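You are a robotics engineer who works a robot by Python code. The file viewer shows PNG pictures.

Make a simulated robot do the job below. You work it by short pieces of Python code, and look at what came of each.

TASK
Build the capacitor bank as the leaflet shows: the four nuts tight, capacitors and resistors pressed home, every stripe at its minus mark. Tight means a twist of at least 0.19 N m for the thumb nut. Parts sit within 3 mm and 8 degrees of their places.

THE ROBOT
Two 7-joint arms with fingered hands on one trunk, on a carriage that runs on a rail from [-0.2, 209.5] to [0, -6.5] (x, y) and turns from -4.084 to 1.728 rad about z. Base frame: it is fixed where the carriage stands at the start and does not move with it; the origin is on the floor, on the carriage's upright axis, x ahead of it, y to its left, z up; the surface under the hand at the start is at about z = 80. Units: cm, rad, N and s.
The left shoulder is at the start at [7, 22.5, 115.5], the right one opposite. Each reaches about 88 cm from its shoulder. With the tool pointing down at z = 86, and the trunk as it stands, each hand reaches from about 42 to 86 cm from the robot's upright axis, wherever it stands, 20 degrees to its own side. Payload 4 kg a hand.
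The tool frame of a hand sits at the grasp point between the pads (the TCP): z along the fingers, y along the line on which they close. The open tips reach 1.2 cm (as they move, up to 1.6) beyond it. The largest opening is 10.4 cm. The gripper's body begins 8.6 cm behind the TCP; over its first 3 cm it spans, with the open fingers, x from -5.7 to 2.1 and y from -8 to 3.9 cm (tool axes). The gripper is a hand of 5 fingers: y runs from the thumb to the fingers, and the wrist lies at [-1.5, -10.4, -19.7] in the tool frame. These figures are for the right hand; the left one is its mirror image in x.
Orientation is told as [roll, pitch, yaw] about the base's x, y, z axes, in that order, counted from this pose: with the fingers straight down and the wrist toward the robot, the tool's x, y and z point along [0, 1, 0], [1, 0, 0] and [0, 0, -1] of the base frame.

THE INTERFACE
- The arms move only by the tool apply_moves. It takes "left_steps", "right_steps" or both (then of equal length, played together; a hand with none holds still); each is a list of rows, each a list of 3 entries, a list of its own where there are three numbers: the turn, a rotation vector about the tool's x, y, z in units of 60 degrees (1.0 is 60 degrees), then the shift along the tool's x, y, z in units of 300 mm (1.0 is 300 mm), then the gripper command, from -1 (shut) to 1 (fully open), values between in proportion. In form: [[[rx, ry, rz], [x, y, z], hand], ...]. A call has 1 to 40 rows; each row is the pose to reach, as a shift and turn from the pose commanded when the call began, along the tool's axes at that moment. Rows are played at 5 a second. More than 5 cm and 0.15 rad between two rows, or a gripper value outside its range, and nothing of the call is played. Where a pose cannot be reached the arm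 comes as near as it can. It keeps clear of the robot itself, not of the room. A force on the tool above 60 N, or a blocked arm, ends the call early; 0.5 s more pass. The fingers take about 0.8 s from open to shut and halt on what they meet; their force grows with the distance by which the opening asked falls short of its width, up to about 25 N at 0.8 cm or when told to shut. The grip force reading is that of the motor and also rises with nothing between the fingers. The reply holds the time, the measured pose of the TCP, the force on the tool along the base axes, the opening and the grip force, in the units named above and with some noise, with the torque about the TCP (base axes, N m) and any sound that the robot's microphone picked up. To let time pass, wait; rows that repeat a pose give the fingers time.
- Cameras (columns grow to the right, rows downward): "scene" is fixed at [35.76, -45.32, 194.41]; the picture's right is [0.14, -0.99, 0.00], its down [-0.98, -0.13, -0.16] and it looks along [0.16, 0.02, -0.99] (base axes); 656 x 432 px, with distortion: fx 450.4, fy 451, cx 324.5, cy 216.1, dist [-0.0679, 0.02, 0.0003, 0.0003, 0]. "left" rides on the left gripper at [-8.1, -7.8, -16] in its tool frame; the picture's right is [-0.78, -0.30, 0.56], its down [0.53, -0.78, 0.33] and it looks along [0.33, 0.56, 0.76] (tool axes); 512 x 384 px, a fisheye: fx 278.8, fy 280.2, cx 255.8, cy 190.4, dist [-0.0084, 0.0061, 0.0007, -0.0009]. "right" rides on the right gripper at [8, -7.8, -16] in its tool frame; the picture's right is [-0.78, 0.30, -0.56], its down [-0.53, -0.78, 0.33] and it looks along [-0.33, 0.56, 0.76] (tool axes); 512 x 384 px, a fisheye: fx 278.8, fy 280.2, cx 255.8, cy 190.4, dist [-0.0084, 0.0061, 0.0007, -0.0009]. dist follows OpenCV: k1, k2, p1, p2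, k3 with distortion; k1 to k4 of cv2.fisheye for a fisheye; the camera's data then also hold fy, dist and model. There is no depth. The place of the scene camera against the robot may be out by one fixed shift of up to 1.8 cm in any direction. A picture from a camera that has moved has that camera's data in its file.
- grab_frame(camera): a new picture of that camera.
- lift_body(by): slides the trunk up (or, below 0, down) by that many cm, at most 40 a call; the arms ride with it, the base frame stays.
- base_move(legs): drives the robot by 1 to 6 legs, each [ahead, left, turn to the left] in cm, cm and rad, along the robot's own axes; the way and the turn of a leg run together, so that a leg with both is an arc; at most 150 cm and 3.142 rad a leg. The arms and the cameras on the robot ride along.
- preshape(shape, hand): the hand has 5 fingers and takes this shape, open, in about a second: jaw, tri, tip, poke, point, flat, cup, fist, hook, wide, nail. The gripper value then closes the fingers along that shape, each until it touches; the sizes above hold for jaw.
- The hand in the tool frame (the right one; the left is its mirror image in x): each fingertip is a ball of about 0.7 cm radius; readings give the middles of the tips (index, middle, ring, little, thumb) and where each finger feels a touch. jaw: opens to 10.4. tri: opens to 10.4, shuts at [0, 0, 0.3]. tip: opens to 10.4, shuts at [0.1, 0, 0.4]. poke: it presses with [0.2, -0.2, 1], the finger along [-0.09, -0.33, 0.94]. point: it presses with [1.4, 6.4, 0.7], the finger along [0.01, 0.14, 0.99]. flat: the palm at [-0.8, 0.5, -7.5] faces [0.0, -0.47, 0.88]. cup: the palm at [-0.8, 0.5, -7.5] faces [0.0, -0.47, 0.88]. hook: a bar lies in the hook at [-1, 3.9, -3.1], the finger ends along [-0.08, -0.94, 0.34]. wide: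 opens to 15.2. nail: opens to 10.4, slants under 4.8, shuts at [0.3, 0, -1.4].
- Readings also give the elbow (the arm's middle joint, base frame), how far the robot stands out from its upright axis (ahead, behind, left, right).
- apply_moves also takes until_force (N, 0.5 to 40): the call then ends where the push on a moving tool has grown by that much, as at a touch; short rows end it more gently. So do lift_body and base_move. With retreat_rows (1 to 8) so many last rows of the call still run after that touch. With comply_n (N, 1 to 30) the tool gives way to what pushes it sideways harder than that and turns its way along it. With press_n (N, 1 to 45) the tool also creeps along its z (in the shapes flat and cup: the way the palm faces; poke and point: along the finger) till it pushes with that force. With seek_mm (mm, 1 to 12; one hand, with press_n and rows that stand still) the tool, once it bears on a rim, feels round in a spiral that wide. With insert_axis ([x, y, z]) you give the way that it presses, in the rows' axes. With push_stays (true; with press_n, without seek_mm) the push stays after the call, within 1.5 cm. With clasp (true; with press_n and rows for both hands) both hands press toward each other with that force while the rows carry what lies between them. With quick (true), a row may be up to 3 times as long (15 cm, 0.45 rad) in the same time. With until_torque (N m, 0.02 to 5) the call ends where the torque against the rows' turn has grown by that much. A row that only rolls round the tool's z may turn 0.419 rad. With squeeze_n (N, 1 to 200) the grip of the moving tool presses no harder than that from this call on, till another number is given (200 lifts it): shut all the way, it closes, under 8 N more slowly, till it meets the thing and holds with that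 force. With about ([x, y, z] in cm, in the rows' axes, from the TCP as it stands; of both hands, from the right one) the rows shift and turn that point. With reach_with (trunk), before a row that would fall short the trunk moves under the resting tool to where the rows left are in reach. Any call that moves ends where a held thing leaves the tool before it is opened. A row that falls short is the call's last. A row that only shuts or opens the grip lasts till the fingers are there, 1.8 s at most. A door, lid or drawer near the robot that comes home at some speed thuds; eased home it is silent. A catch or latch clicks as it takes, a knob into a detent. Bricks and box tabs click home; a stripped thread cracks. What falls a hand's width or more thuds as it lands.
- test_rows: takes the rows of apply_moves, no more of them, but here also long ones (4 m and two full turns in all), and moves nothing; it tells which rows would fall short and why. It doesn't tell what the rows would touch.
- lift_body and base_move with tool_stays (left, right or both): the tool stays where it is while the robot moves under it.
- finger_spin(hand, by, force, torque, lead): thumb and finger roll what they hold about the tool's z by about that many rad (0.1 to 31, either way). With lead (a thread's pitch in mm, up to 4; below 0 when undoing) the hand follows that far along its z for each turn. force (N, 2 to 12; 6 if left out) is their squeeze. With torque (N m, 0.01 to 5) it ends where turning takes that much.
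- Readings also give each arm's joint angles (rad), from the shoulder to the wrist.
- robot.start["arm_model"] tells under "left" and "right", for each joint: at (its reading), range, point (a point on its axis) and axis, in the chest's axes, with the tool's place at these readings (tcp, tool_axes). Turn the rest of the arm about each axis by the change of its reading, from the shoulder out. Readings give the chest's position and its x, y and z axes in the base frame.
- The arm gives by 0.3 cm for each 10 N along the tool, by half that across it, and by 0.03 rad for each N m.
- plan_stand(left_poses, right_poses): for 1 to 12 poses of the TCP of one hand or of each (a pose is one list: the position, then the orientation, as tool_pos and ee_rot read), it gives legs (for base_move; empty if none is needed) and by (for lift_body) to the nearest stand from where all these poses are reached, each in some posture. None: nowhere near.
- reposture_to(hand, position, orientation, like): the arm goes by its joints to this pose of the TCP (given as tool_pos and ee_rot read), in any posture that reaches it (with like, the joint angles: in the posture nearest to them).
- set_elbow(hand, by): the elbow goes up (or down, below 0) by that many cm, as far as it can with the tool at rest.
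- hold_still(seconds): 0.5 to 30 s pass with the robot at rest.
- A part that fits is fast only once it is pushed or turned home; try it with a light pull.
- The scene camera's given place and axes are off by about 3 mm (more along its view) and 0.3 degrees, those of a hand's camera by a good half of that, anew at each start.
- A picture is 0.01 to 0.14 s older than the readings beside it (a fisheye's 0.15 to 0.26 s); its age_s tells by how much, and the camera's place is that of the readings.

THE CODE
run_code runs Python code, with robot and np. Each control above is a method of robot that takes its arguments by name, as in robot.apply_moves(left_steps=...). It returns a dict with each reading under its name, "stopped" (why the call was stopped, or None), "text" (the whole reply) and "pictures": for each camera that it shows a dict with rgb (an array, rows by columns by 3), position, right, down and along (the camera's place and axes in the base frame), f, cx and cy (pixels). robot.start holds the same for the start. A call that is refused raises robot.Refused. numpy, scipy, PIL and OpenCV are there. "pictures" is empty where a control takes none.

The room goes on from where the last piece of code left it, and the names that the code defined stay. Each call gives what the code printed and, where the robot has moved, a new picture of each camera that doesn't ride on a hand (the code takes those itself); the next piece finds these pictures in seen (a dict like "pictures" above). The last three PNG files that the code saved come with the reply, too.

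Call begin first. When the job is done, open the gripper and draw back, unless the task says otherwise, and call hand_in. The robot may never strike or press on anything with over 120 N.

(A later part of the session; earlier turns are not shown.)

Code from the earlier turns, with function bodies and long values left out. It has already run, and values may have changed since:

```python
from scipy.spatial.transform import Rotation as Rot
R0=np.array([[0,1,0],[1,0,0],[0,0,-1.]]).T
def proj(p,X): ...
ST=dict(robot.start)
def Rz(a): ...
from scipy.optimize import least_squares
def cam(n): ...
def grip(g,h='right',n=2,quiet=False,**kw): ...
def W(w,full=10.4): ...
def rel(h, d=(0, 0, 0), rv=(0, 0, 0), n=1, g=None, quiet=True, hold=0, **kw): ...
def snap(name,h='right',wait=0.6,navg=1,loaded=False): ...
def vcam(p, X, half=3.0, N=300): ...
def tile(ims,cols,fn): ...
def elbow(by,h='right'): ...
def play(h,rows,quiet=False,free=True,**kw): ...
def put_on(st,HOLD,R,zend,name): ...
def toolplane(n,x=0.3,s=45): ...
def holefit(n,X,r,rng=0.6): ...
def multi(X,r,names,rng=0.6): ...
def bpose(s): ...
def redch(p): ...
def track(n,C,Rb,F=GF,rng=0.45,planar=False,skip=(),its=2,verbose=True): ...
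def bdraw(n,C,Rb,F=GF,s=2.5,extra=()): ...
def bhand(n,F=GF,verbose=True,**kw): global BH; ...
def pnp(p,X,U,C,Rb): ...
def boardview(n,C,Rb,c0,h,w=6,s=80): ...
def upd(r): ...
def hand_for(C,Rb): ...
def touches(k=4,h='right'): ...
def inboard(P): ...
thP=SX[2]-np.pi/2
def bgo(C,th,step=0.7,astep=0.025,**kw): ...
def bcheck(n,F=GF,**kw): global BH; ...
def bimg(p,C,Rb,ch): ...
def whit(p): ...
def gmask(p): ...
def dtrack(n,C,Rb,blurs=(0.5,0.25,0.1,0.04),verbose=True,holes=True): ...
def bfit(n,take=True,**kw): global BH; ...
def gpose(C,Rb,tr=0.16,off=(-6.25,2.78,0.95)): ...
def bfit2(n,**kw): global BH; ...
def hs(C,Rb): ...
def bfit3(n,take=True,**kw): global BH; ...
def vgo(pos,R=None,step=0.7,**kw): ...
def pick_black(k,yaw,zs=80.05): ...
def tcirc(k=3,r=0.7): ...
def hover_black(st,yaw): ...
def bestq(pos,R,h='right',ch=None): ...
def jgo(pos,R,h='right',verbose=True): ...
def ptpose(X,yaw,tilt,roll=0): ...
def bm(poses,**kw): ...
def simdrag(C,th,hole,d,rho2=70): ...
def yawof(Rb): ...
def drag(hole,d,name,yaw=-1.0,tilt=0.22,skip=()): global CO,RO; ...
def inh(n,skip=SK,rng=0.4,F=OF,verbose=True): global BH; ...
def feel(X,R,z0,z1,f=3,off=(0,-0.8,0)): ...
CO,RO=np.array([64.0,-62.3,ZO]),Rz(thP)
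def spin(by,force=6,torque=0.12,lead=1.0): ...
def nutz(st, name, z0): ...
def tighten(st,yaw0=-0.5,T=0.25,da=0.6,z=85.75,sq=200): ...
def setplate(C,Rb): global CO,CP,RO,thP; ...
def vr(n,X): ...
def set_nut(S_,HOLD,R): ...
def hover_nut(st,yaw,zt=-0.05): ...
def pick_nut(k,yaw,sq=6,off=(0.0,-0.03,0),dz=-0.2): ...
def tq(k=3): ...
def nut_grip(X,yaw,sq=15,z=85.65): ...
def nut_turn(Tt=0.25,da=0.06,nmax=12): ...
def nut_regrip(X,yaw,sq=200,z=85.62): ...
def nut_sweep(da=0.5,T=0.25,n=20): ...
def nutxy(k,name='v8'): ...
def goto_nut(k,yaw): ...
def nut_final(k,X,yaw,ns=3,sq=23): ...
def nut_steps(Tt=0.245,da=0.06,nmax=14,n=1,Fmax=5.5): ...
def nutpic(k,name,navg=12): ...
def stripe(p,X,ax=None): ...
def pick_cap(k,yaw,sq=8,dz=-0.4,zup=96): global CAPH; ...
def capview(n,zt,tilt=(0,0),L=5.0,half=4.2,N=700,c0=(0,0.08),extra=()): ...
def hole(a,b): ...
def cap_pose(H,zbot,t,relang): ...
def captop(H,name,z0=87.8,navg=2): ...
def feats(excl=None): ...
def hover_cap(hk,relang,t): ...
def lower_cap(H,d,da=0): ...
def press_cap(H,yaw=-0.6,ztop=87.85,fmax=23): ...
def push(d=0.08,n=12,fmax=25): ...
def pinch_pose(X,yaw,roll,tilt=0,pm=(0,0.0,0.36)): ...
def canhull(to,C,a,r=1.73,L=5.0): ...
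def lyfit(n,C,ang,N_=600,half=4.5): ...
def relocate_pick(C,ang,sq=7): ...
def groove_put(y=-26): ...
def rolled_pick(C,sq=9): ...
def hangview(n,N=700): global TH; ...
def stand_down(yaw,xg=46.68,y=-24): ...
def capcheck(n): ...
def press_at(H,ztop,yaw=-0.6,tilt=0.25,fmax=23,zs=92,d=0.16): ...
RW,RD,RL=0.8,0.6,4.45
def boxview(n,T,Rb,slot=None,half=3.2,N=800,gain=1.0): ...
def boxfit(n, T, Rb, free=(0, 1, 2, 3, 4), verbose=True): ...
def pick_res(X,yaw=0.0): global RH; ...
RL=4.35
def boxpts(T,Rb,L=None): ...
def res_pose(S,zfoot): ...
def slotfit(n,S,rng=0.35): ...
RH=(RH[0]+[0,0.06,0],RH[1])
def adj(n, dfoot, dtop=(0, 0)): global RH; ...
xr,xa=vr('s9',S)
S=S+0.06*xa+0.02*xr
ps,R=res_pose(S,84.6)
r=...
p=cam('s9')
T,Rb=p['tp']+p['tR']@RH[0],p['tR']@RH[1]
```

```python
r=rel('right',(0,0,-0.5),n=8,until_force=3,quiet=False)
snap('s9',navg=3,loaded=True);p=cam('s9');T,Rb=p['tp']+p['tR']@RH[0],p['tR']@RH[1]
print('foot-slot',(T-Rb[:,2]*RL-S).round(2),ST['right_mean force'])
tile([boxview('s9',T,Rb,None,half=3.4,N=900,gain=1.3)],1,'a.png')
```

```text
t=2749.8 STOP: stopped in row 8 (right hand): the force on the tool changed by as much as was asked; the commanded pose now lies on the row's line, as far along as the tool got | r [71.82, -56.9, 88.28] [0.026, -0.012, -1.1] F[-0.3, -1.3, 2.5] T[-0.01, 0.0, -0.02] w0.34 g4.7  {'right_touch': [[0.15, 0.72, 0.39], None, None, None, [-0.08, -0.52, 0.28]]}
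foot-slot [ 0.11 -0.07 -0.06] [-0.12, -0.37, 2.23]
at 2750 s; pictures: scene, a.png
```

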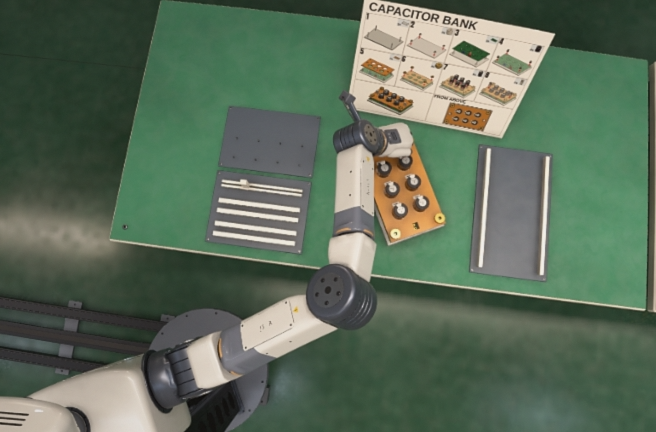

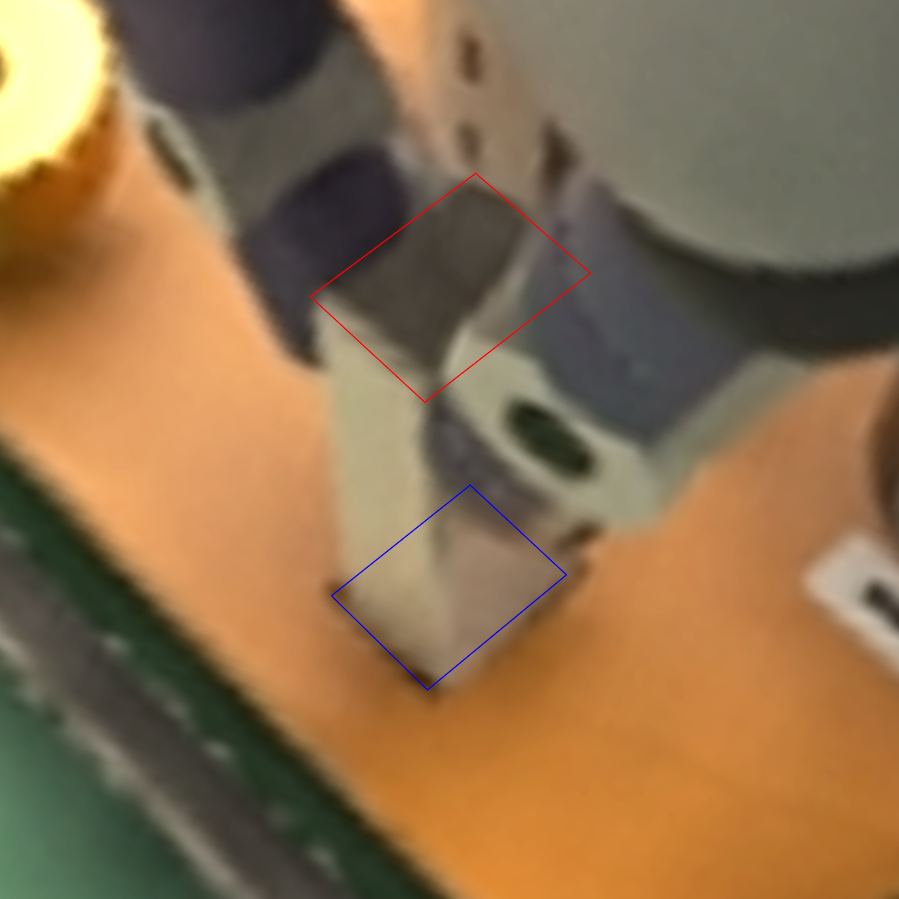

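```python
p=cam('s9');RH=(RH[0],p['tR'].T@Rz(0.10)@p['tR']@RH[1])
T,Rb=adj('s9',(0.09,0.0),(0.04,0.03))
rel('right',(0,0,0.7),n=4)
ps,R=res_pose(S,84.6);vgo(ps,R,0.2,until_force=2)
snap('s8',navg=4);p=cam('s8');T,Rb=p['tp']+p['tR']@RH[0],p['tR']@RH[1]
print('foot-slot',(T-Rb[:,2]*RL-S).round(2))
tile([boxview('s8',T,Rb,S,half=3.4,N=900,gain=1.3)],1,'a.png')
```

```text
foot-slot [-0.03  0.01  0.25]
at 2753 s; pictures: scene, a.png
```

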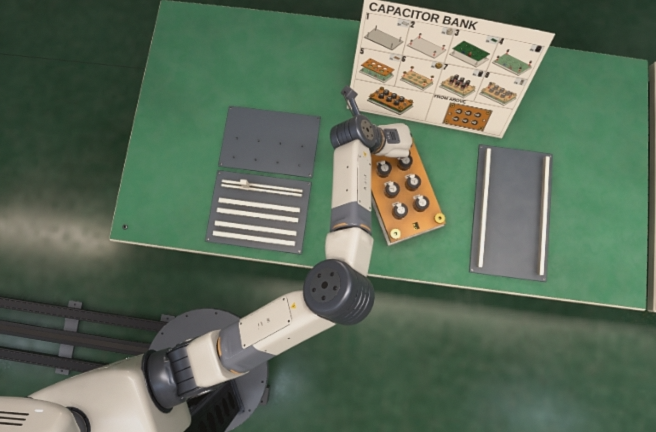

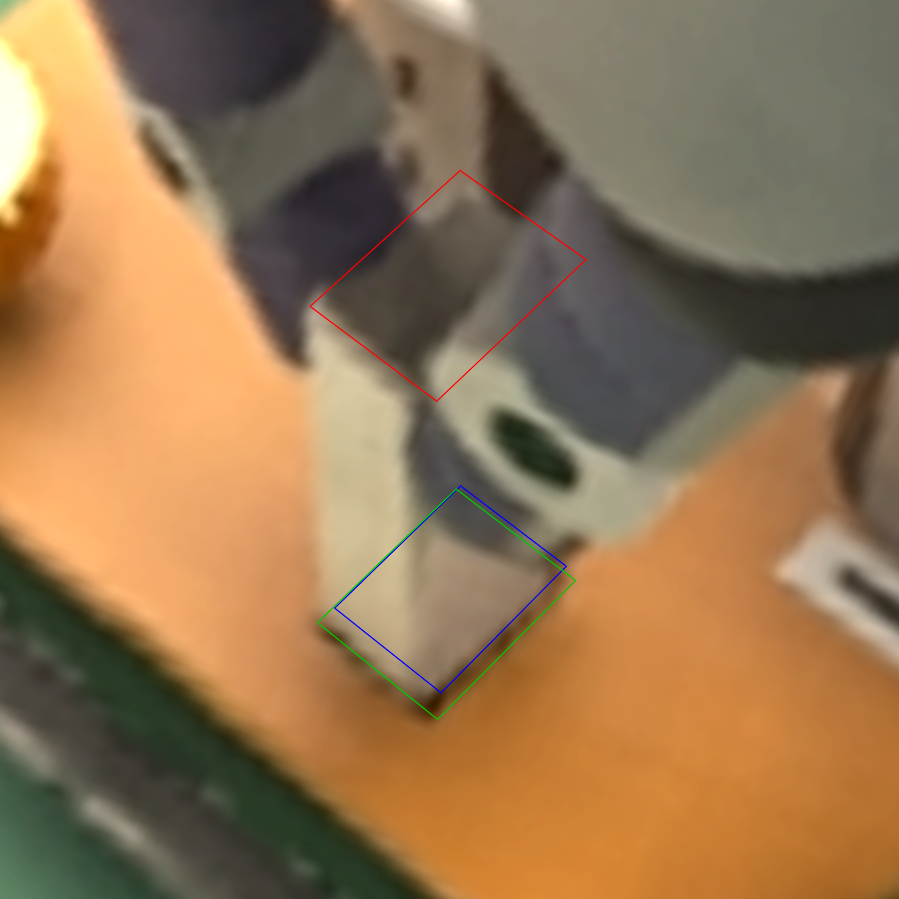

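```python
rel('right',(0,0,0.2),n=2)
grip(-1,n=4,squeeze_n=3)
ims=[]
for i in range(3):
    snap('s8',navg=2,wait=1.0);p=cam('s8');T,Rb=p['tp']+p['tR']@RH[0],p['tR']@RH[1];print(ST['right_gripper_width'],ST['right_finger_force'],ST['right_fingertips'][0],ST['right_fingertips'][4],ST['right_mean force'])
    ims.append(boxview('s8',T,Rb,S,half=3.0,N=660,gain=1.3))
print('foot-slot',(T-Rb[:,2]*RL-S).round(2));tile(ims,3,'a.png')
```

```text
w 0.49 f 2.6 [[0.2, 0.9, 0.39], [-0.77, -0.41, -5.45], [-2.48, -0.64, -6.26], [-3.61, -0.66, -6.64], [0.02, -0.9, 0.29]] [0.0, 0.5, -0.1] {'right_touch': [[0.07, 0.58, 0.38], None, None, None, [0.08, -0.57, 0.3]]}
0.49 2.8 [0.2, 0.9, 0.39] [0.02, -0.9, 0.29] [0.03, 0.08, -0.28]
0.49 2.6 [0.2, 0.9, 0.39] [0.02, -0.9, 0.29] [-0.27, 0.11, -0.02]
0.49 3.0 [0.2, 0.9, 0.39] [0.02, -0.9, 0.29] [0.04, -0.1, -0.24]
foot-slot [-0.08 -0.01  0.44]
at 2758 s; pictures: scene, a.png
```

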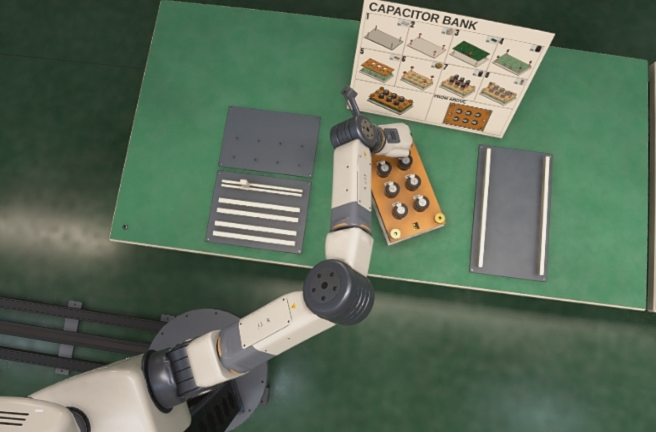

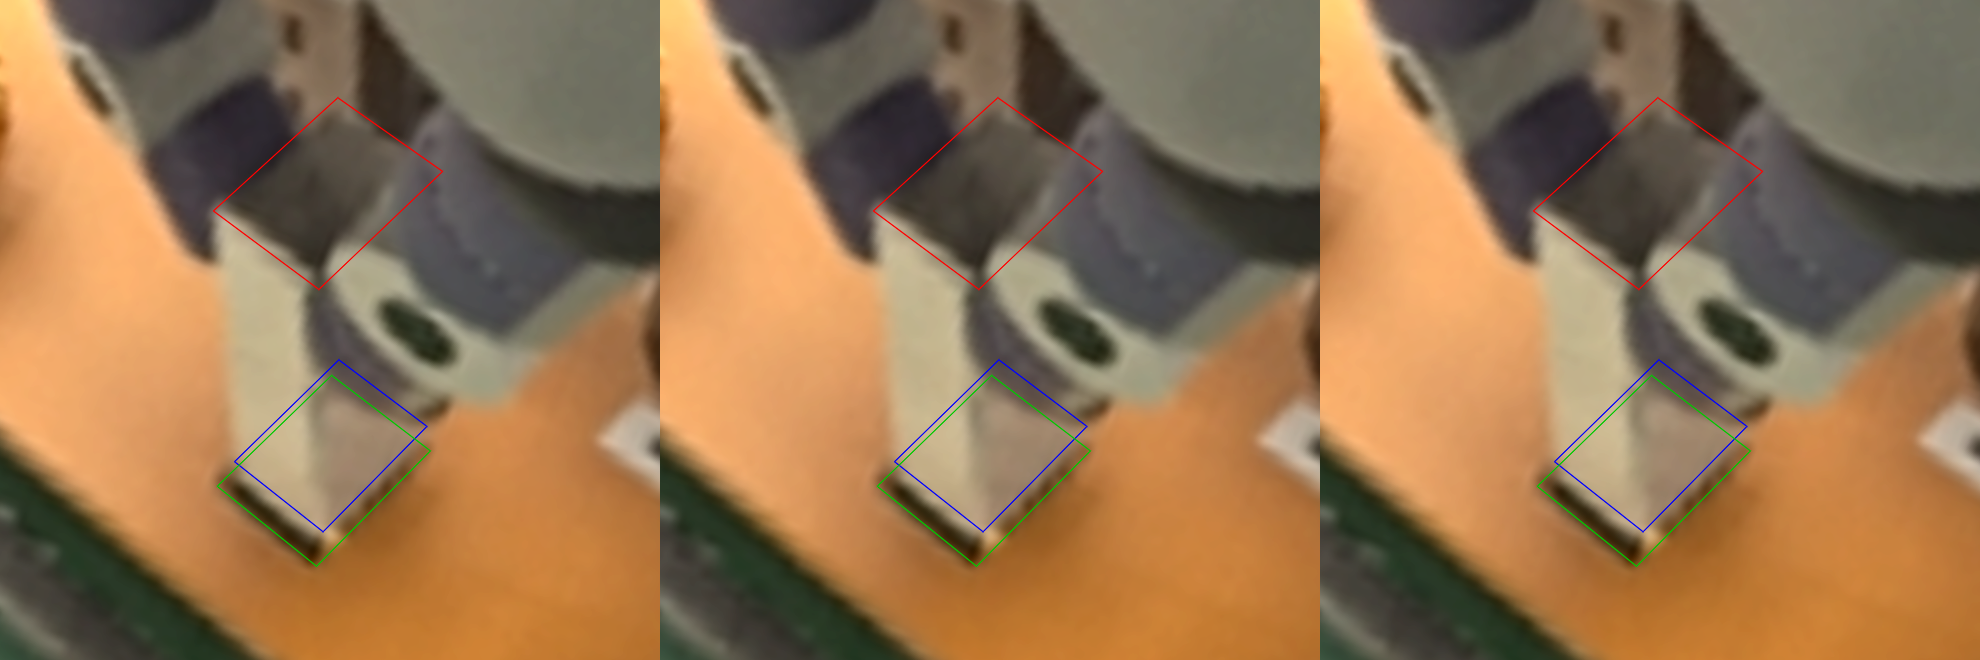

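```python
xr,xa=vr('s8',S);rel('right',-0.06*xr+0.04*xa,n=1)
r=rel('right',(0,0,-1.0),n=16,until_force=1.8,quiet=False)
if not r['stopped']: r=rel('right',(0,0,-1.3),n=18,until_force=2.0,quiet=False)
snap('s9',navg=3,loaded=True);p=cam('s9');T,Rb=p['tp']+p['tR']@RH[0],p['tR']@RH[1]
print('foot-slot',(T-Rb[:,2]*RL-S).round(2))
tile([boxview('s9',T,Rb,None,half=3.4,N=900,gain=1.3)],1,'a.png')
```

```text
t=2761.3 STOP: stopped in row 12 (right hand): the force on the tool changed by as much as was asked; the commanded pose now lies on the row's line, as far along as the tool got | r [71.62, -56.97, 88.2] [0.025, -0.018, -1.198] F[0.2, -0.3, 1.6] T[0.01, 0.03, 0.05] w0.50 g2.7  {'right_touch': [[0.01, 0.66, 0.45], None, None, None, [0.08, -0.49, 0.3]]}
foot-slot [-0.08 -0.11 -0.08]
at 2762 s; pictures: scene, a.png
```

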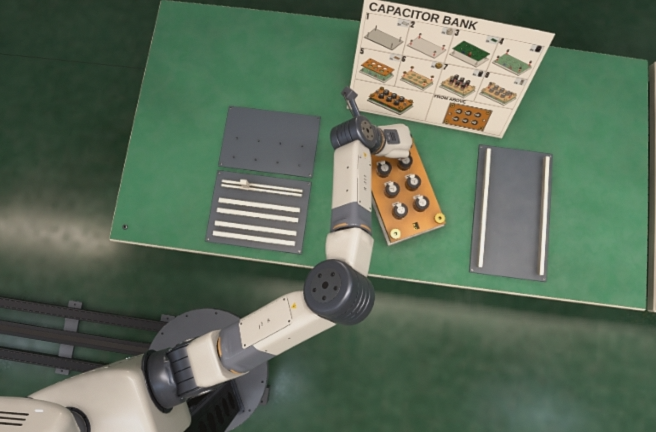

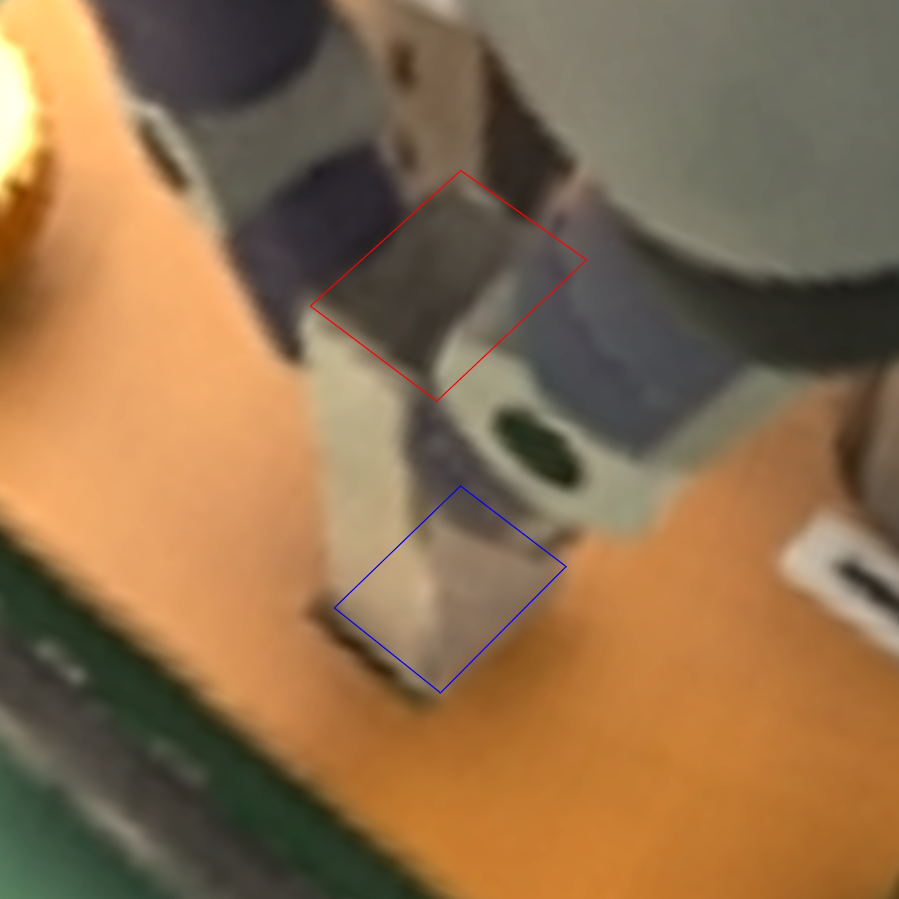

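```python
def hop(dbx,dby,dyaw=0,f=1.8):
    rel('right',(0,0,0.35),n=2);rel('right',RO@[dbx,dby,0],rv=(0,0,dyaw),n=1,hold=1)
    r=rel('right',(0,0,-0.9),n=15,until_force=f,quiet=False)
    if not r['stopped']: r=rel('right',(0,0,-1.3),n=18,until_force=2.0,quiet=False)
    snap('s9',navg=3,loaded=True);p=cam('s9');T,Rb=p['tp']+p['tR']@RH[0],p['tR']@RH[1]
    print('foot-slot',(T-Rb[:,2]*RL-S).round(2))
    tile([boxview('s9',T,Rb,None,half=3.4,N=900,gain=1.3)],1,'a.png')
hop(0.05,0.09)
```

```text
t=2765.3 STOP: stopped in row 8 (right hand): the force on the tool changed by as much as was asked; the commanded pose now lies on the row's line, as far along as the tool got | r [71.66, -56.98, 88.34] [0.024, -0.018, -1.195] F[0.1, -0.1, 1.2] T[0.01, 0.0, 0.0] w0.00 g3.3  {'right_touch': [[0.12, 0.69, 0.43], None, None, None, [0.03, -0.41, 0.28]]}
foot-slot [-0.05 -0.1   0.03]
at 2766 s; pictures: scene, a.png
```

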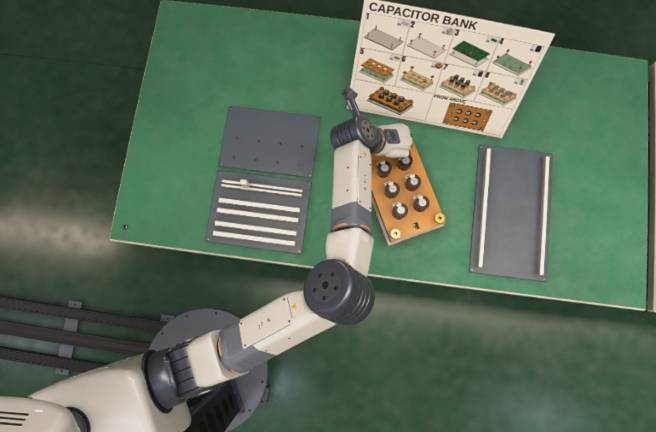

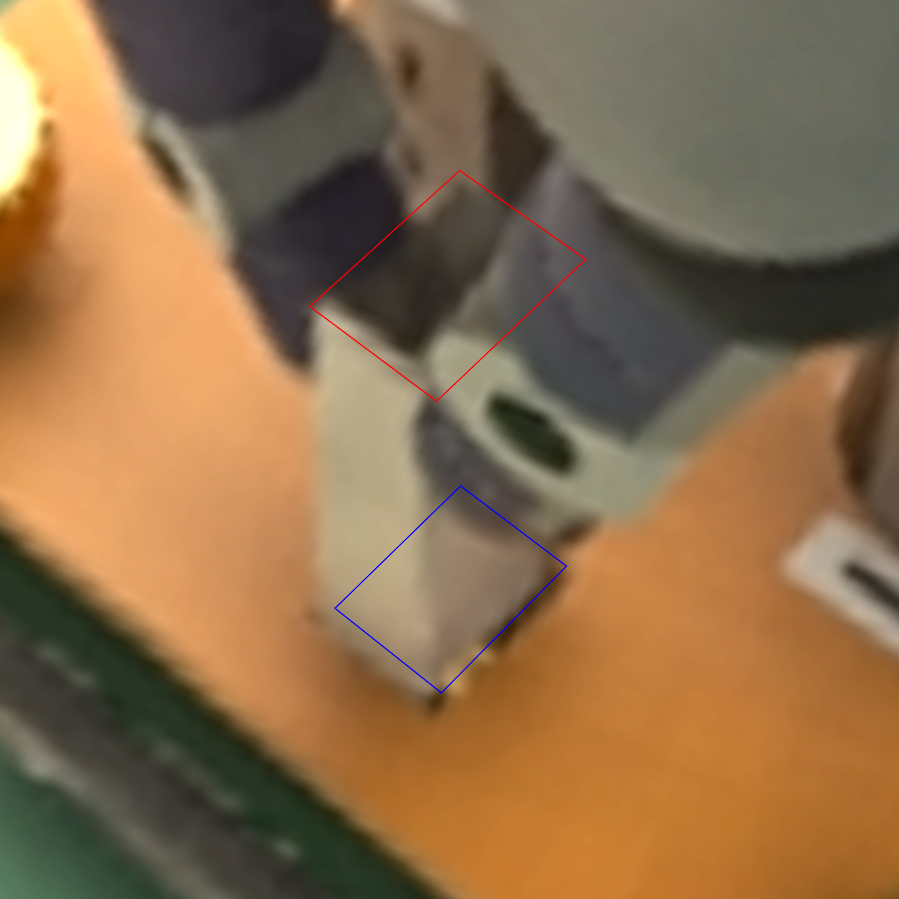

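```python
rel('right',(0,0,0.3),n=2)
grip(W(0.55),n=3,squeeze_n=5)
rel('right',RO@[-0.04,-0.05,0],n=1)
snap('s8',navg=3);p=cam('s8');T,Rb=p['tp']+p['tR']@RH[0],p['tR']@RH[1]
print('foot-slot',(T-Rb[:,2]*RL-S).round(2),ST['right_gripper_width'],ST['right_finger_force'])
tile([boxview('s8',T,Rb,S,half=3.4,N=900,gain=1.3)],1,'a.png')
```

```text
w 0.63 f 0.0 [[0.15, 0.97, 0.38], [-0.84, -0.4, -4.99], [-2.48, -0.65, -5.58], [-3.62, -0.75, -6.29], [-0.06, -1.12, 0.3]] [0.6, -0.4, 0.5] {'right_touch': [[0.1, 0.59, 0.37], None, None, None, None]}
foot-slot [-0.11 -0.14  0.33] 0.64 0.0
at 2769 s; pictures: scene, a.png
```

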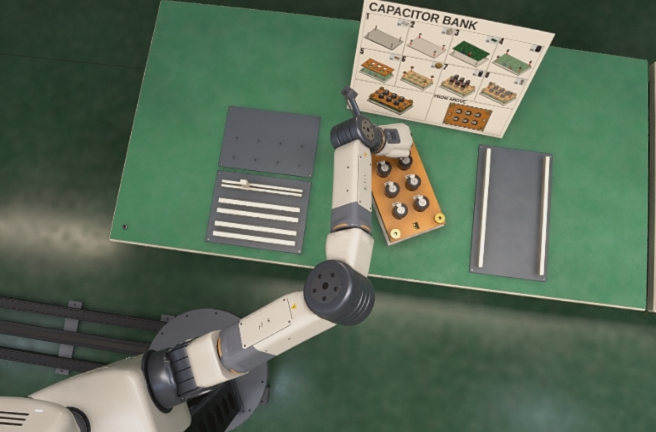

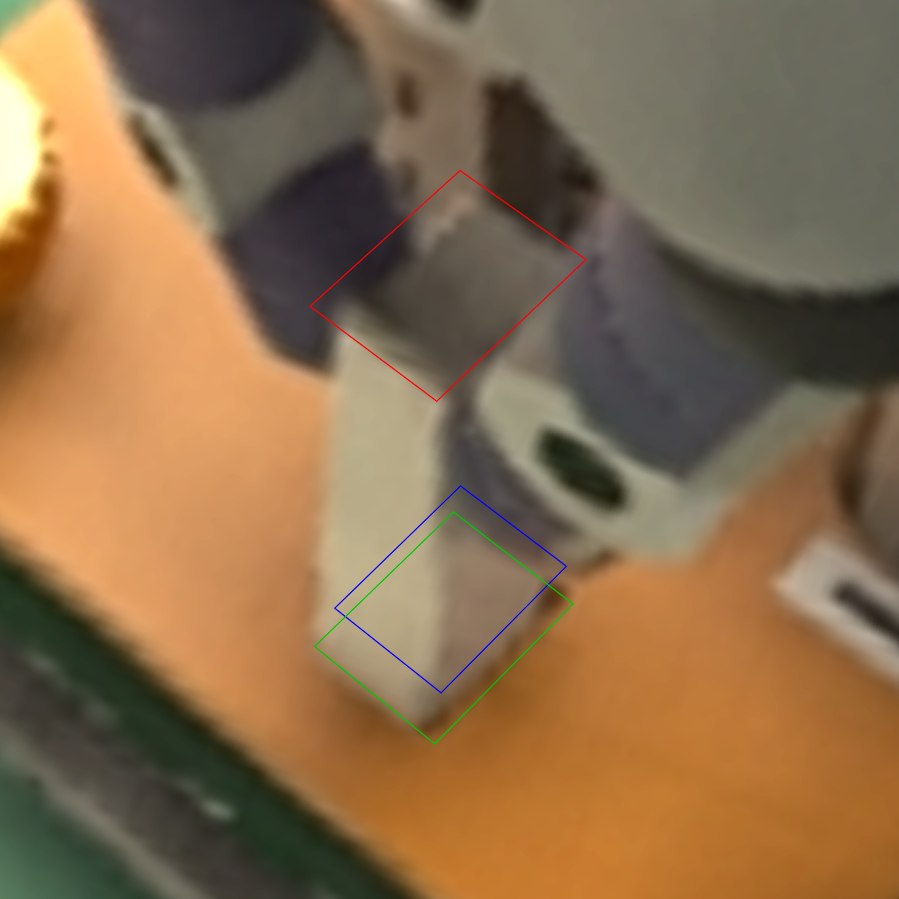

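```python
grip(-1,n=3,squeeze_n=2.5)
r=rel('right',RO@[0,-0.2,0],n=4,quiet=False)
r=rel('right',(0,0,-0.8),n=14,until_force=1.8,quiet=False)
snap('s9',navg=3,loaded=True);p=cam('s9');T,Rb=p['tp']+p['tR']@RH[0],p['tR']@RH[1]
print('foot-slot',(T-Rb[:,2]*RL-S).round(2))
tile([boxview('s9',T,Rb,S,half=3.4,N=900,gain=1.3)],1,'a.png')
```

```text
w 0.41 f 2.2 [[0.04, 0.81, 0.35], [-0.96, -0.3, -5.01], [-2.49, -0.72, -5.82], [-3.69, -0.77, -6.38], [-0.06, -1.12, 0.3]] [-0.7, 0.0, 0.2] {'right_touch': [[0.09, 0.5, 0.37], None, None, None, [0.07, -0.75, 0.31]]}
t=2770.6 | r [71.58, -57.14, 88.72] [0.027, -0.016, -1.196] F[-0.1, 0.6, -0.4] T[-0.02, -0.02, 0.03] w0.36 g2.3  {'right_touch': [[0.13, 0.62, 0.49], None, None, None, [0.01, -0.59, 0.35]]}
t=2772.7 STOP: stopped in row 8 (right hand): the force on the tool changed by as much as was asked; the commanded pose now lies on the row's line, as far along as the tool got | r [71.52, -56.99, 88.4] [0.027, -0.016, -1.196] F[-0.4, -0.6, 0.3] T[0.01, -0.03, 0.0] w0.39 g2.4  {'right_touch': [[0.04, 0.6, 0.4], None, None, None, [0.03, -0.48, 0.37]]}
foot-slot [-0.21 -0.12  0.06]
at 2773 s; pictures: scene, a.png
```

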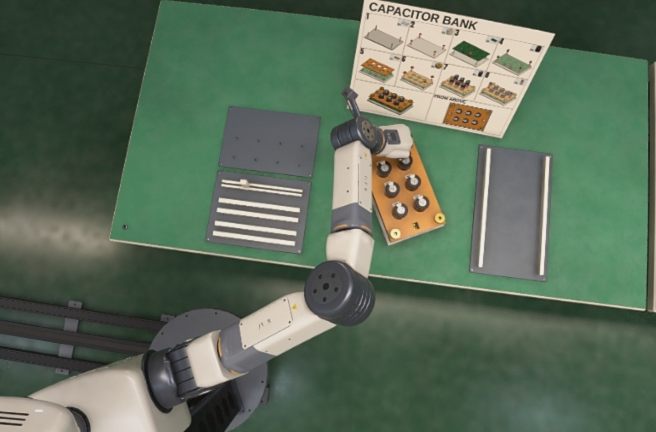

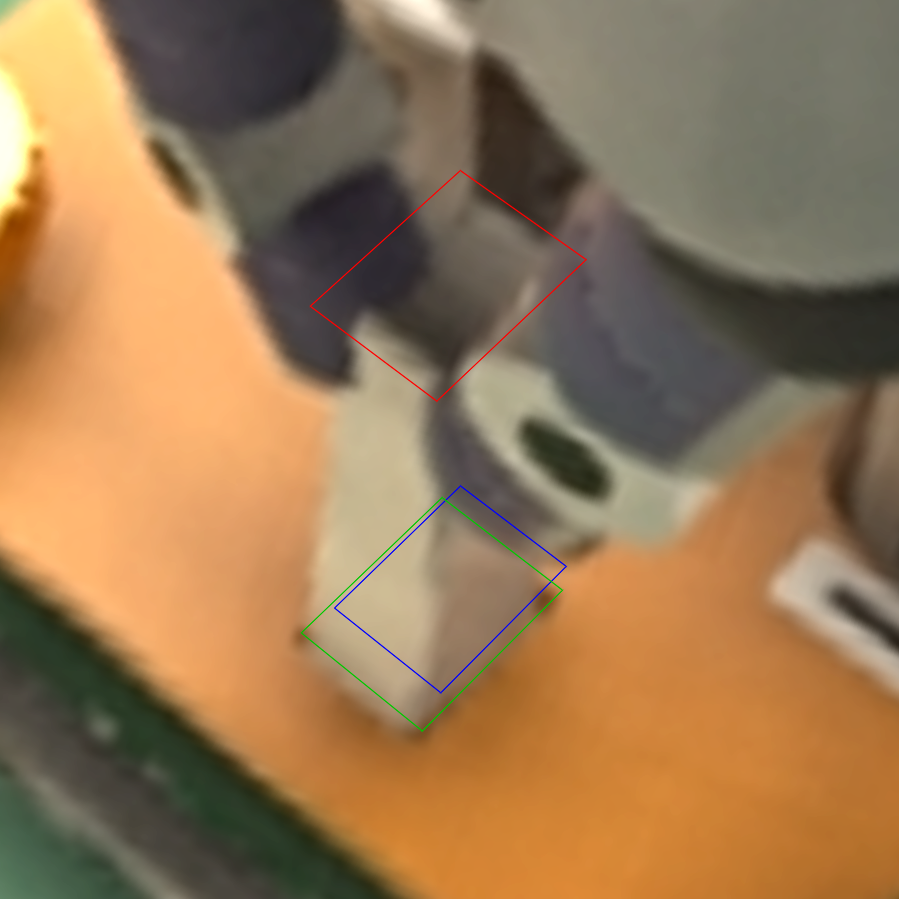

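```python
r=rel('right',RO@[0.1,0.45,-0.05],n=8,until_force=2.5,quiet=False)
snap('s8',navg=2,loaded=True);p=cam('s8');T,Rb=p['tp']+p['tR']@RH[0],p['tR']@RH[1];im0=boxview('s8',T,Rb,S,half=3.4,N=900,gain=1.3)
r=rel('right',(0,0,-0.7),n=12,until_force=1.8,quiet=False)
snap('s9',navg=3,loaded=True);p=cam('s9');T,Rb=p['tp']+p['tR']@RH[0],p['tR']@RH[1]
print('foot-slot',(T-Rb[:,2]*RL-S).round(2))
tile([im0,boxview('s9',T,Rb,S,half=3.4,N=900,gain=1.3)],2,'a.png')
```

```text
t=2775.2 | r [71.85, -56.88, 88.44] [0.027, -0.017, -1.196] F[-0.6, -0.5, 2.0] T[-0.03, 0.04, 0.0] w0.39 g3.2  {'right_touch': [[0.01, 0.63, 0.35], None, None, None, [0.0, -0.61, 0.36]]}
t=2778.8 STOP: stopped in row 12 (right hand): the force on the tool changed by as much as was asked; the commanded pose now lies on the row's line, as far along as the tool got | r [71.95, -56.89, 88.04] [0.027, -0.017, -1.196] F[0.3, -0.3, 0.3] T[0.02, -0.03, 0.0] w0.39 g3.2  {'right_touch': [[0.17, 0.55, 0.42], None, None, None, [0.02, -0.65, 0.26]]}
foot-slot [ 0.2   0.01 -0.36]
at 2779 s; pictures: scene, a.png
```

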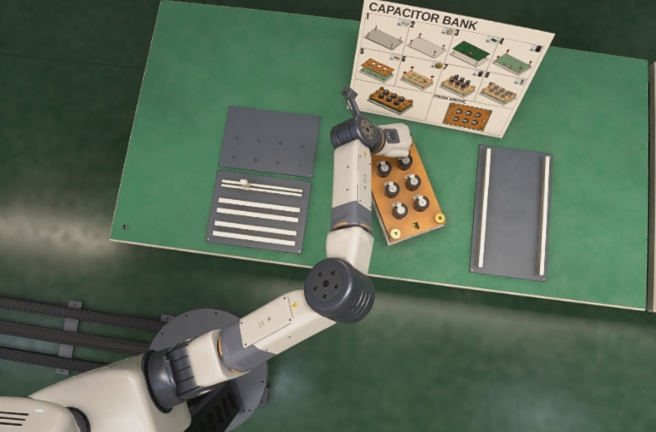

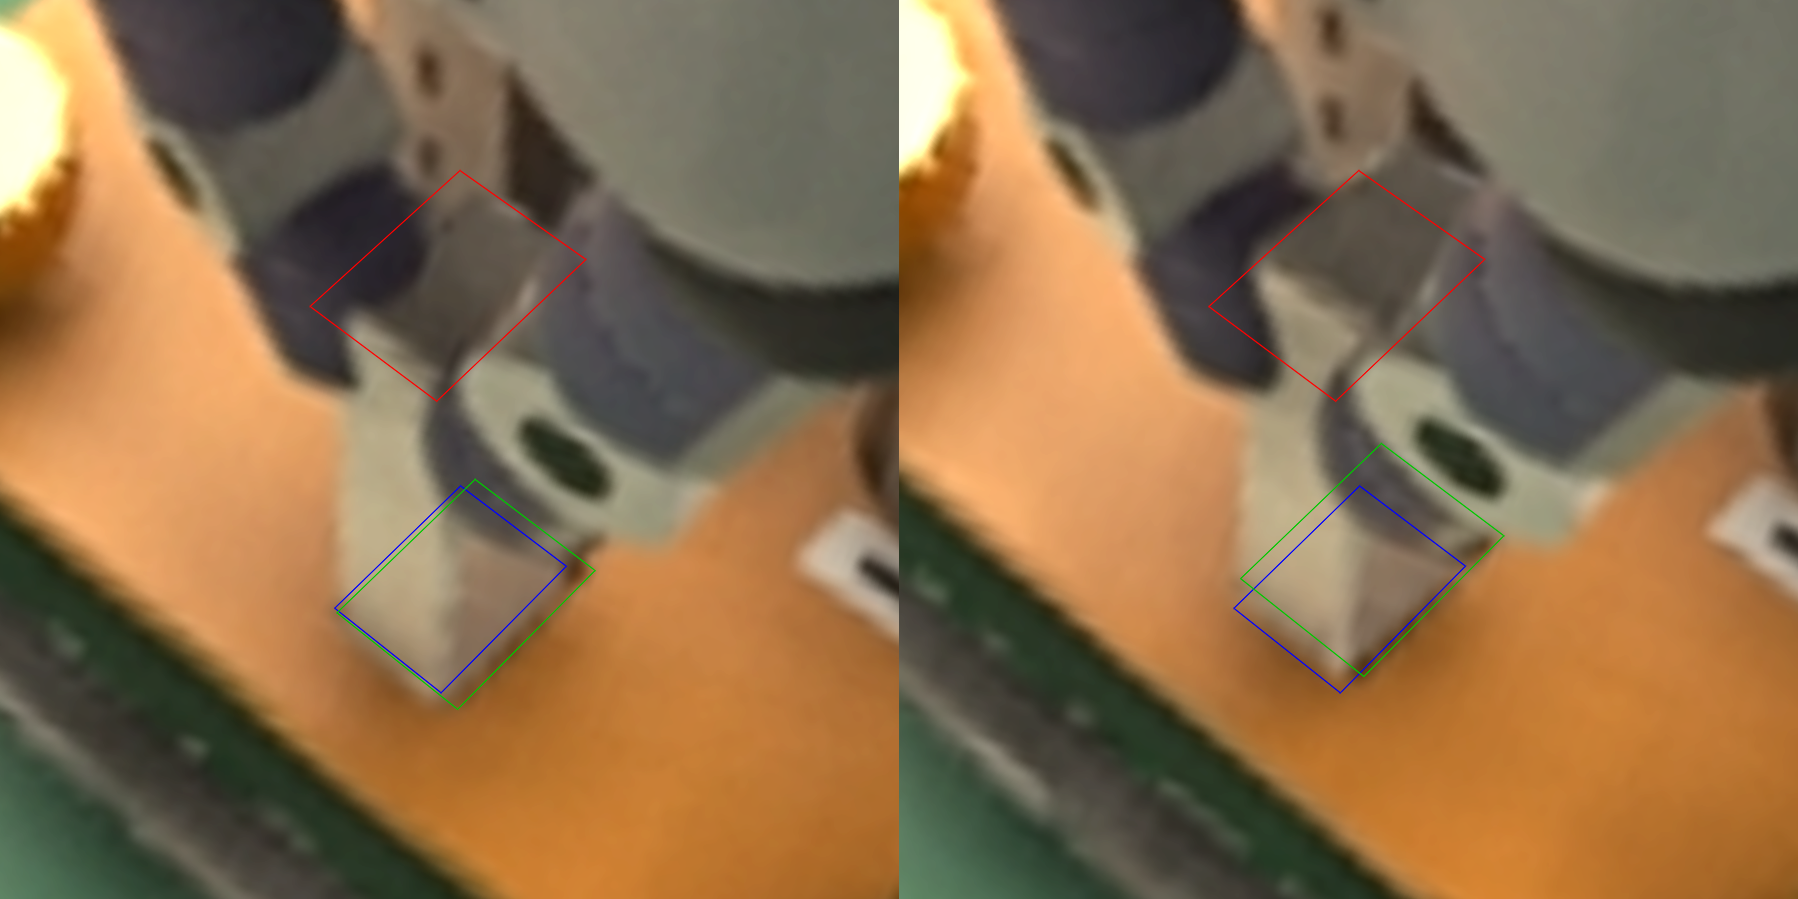

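```python
r=rel('right',RO@[0,-0.12,-1.1],n=18,until_force=4.5,quiet=False)
snap('s8',navg=2,loaded=True);p=cam('s8');T,Rb=p['tp']+p['tR']@RH[0],p['tR']@RH[1];im0=boxview('s8',T,Rb,S,half=3.4,N=900,gain=1.3)
tile([im0],1,'a.png');print(ST['right_mean force'])
```

```text
t=2783.2 | r [71.7, -57.04, 86.92] [0.026, -0.018, -1.195] F[-0.9, 0.2, 1.0] T[0.04, 0.03, 0.0] w0.39 g2.5  {'right_touch': [[0.06, 0.71, 0.42], None, None, None, [0.04, -0.57, 0.29]]}
[-0.44, 0.49, 2.42]
at 2784 s; pictures: scene, a.png
```

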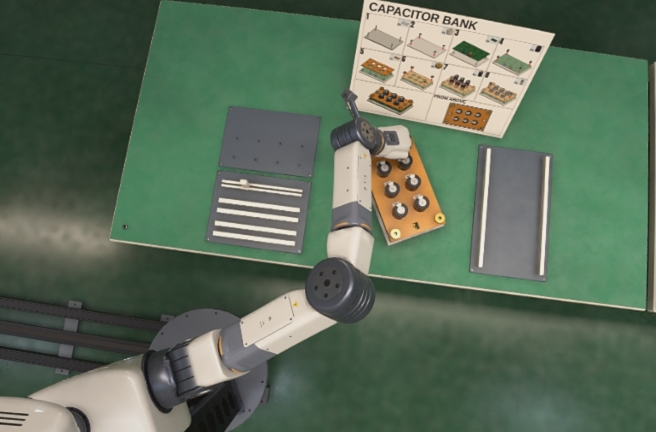

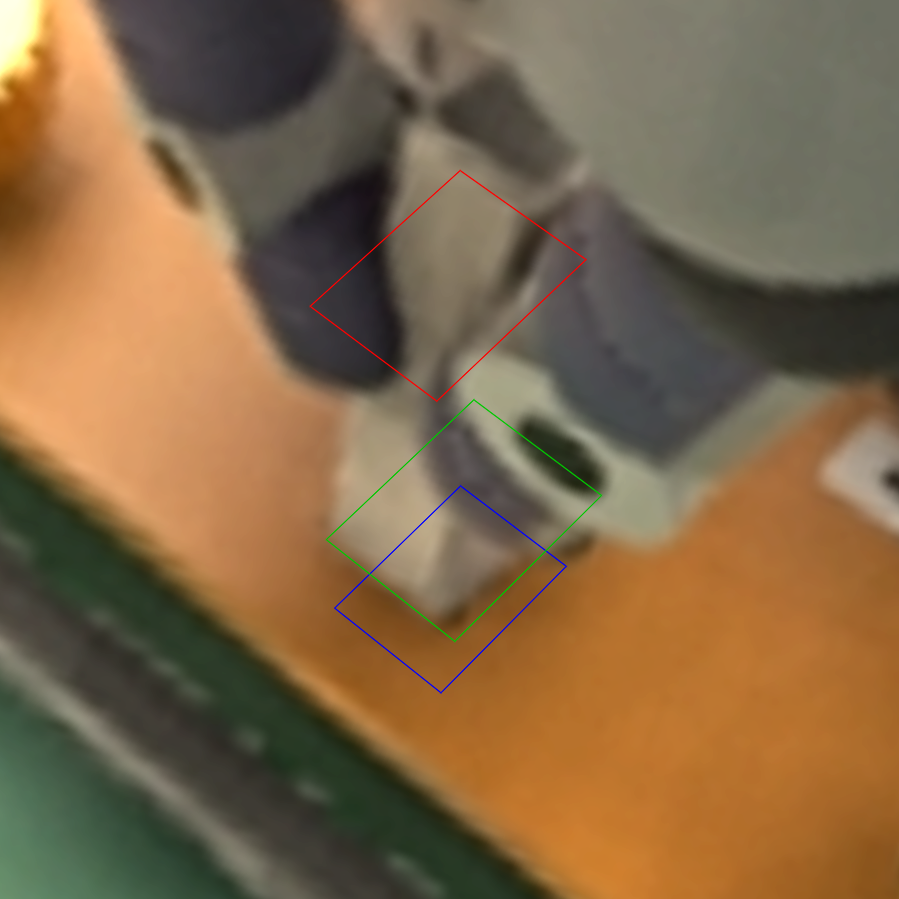

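```python
grip(-1,n=2,squeeze_n=3.5)
r=rel('right',RO@[0,-0.35,1.3],n=13,until_force=3,quiet=False)
snap('s8',navg=4);p=cam('s8');T,Rb=p['tp']+p['tR']@RH[0],p['tR']@RH[1]
im,to,back=vcam(p,p['tp'],3.6,900);tile([np.clip(im*1.3,0,255).astype(np.uint8)],1,'a.png');print(ST['right_fingertips'],ST.get('right_touch'))
```

```text
w 0.2 f 3.7 [[0.1, 0.76, 0.45], [-0.88, -0.3, -5.38], [-2.52, -0.6, -6.12], [-3.6, -0.66, -6.74], [-0.09, -0.93, 0.25]] [-1.3, 0.4, 2.6] {'right_touch': [[0.18, 0.65, 0.41], None, None, None, [0.04, -0.61, 0.38]]}
t=2787.3 | r [71.46, -57.15, 88.02] [0.026, -0.018, -1.195] F[-0.1, -0.7, 0.2] T[-0.03, 0.0, 0.01] w0.12 g3.6  {'right_touch': [[0.18, 0.65, 0.45], None, None, None, [0.05, -0.6, 0.3]]}
[[0.12, 0.82, 0.42], [-0.88, -0.3, -5.38], [-2.51, -0.54, -6.24], [-3.6, -0.66, -6.74], [0.06, -0.91, 0.27]] [[0.15, 0.63, 0.41], None, None, None, [0.13, -0.56, 0.26]]
at 2788 s; pictures: scene, a.png
```

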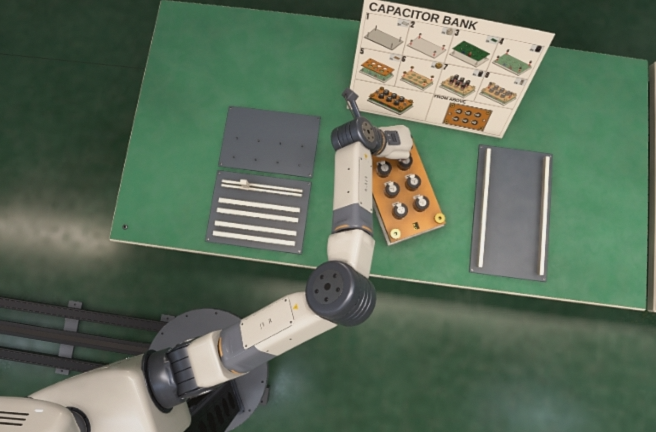

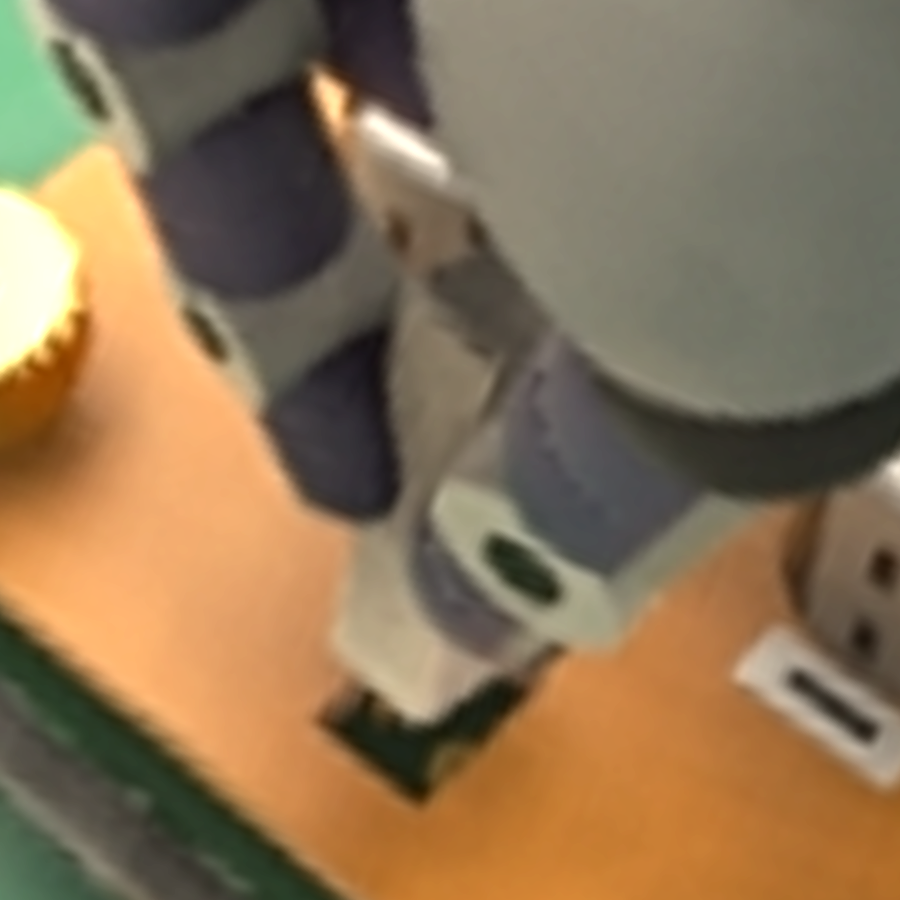

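```python
def resfit(n,back,pts):
    global RH
    p=cam(n);X=np.array([q[0] for q in pts],float);U=np.array([back(*q[1]) for q in pts])
    def mk(x): return x[:3],Rot.from_rotvec(x[3:]).as_matrix()@RH0
    RH0=R0.T@np.eye(3)
    def res(x):
        t_,Rr=mk(x);Y=p['tp']+(t_+X@Rr.T)@p['tR'].T
        mid=Rr[:,0]@(np.array([0.1,0.03,0.36])-t_)
        return np.r_[(proj(p,Y)-U).ravel()/0.5,mid/0.04,x[5]/0.12]
    s=least_squares(res,np.array([-0.8,0,-2,0,0,0.]));RH=mk(s.x);print('fit',s.x.round(3),s.fun.round(1))
c=0.95
resfit('s8',back,[((RD*c,RW*c,0),(412,272)),((-RD*c,RW*c,0),(500,360)),((RD*c,RW*c,-RL),(335,645)),((-RD*c,RW*c,-RL),(418,728))])
p=cam('s8');T,Rb=p['tp']+p['tR']@RH[0],p['tR']@RH[1];print(RO.T@Rb[:,2],yawof(Rb)-thP,RO.T@(T-Rb[:,2]*RL-S))
tile([boxview('s8',T,Rb,S,half=3.4,N=900,gain=1.3)],1,'a.png')
```

```text
fit [-0.877  0.083 -1.319  0.063  0.226  0.081] [-0.2 -0.7  0.3  0.7  0.4  0.3 -0.5 -0.3 -0.1  0.7]
[ 0.01337212 -0.25260098  0.96747813] -0.16925654915121324 [-0.02671007 -0.11091175  0.93022993]
at 2788 s; pictures: a.png
```

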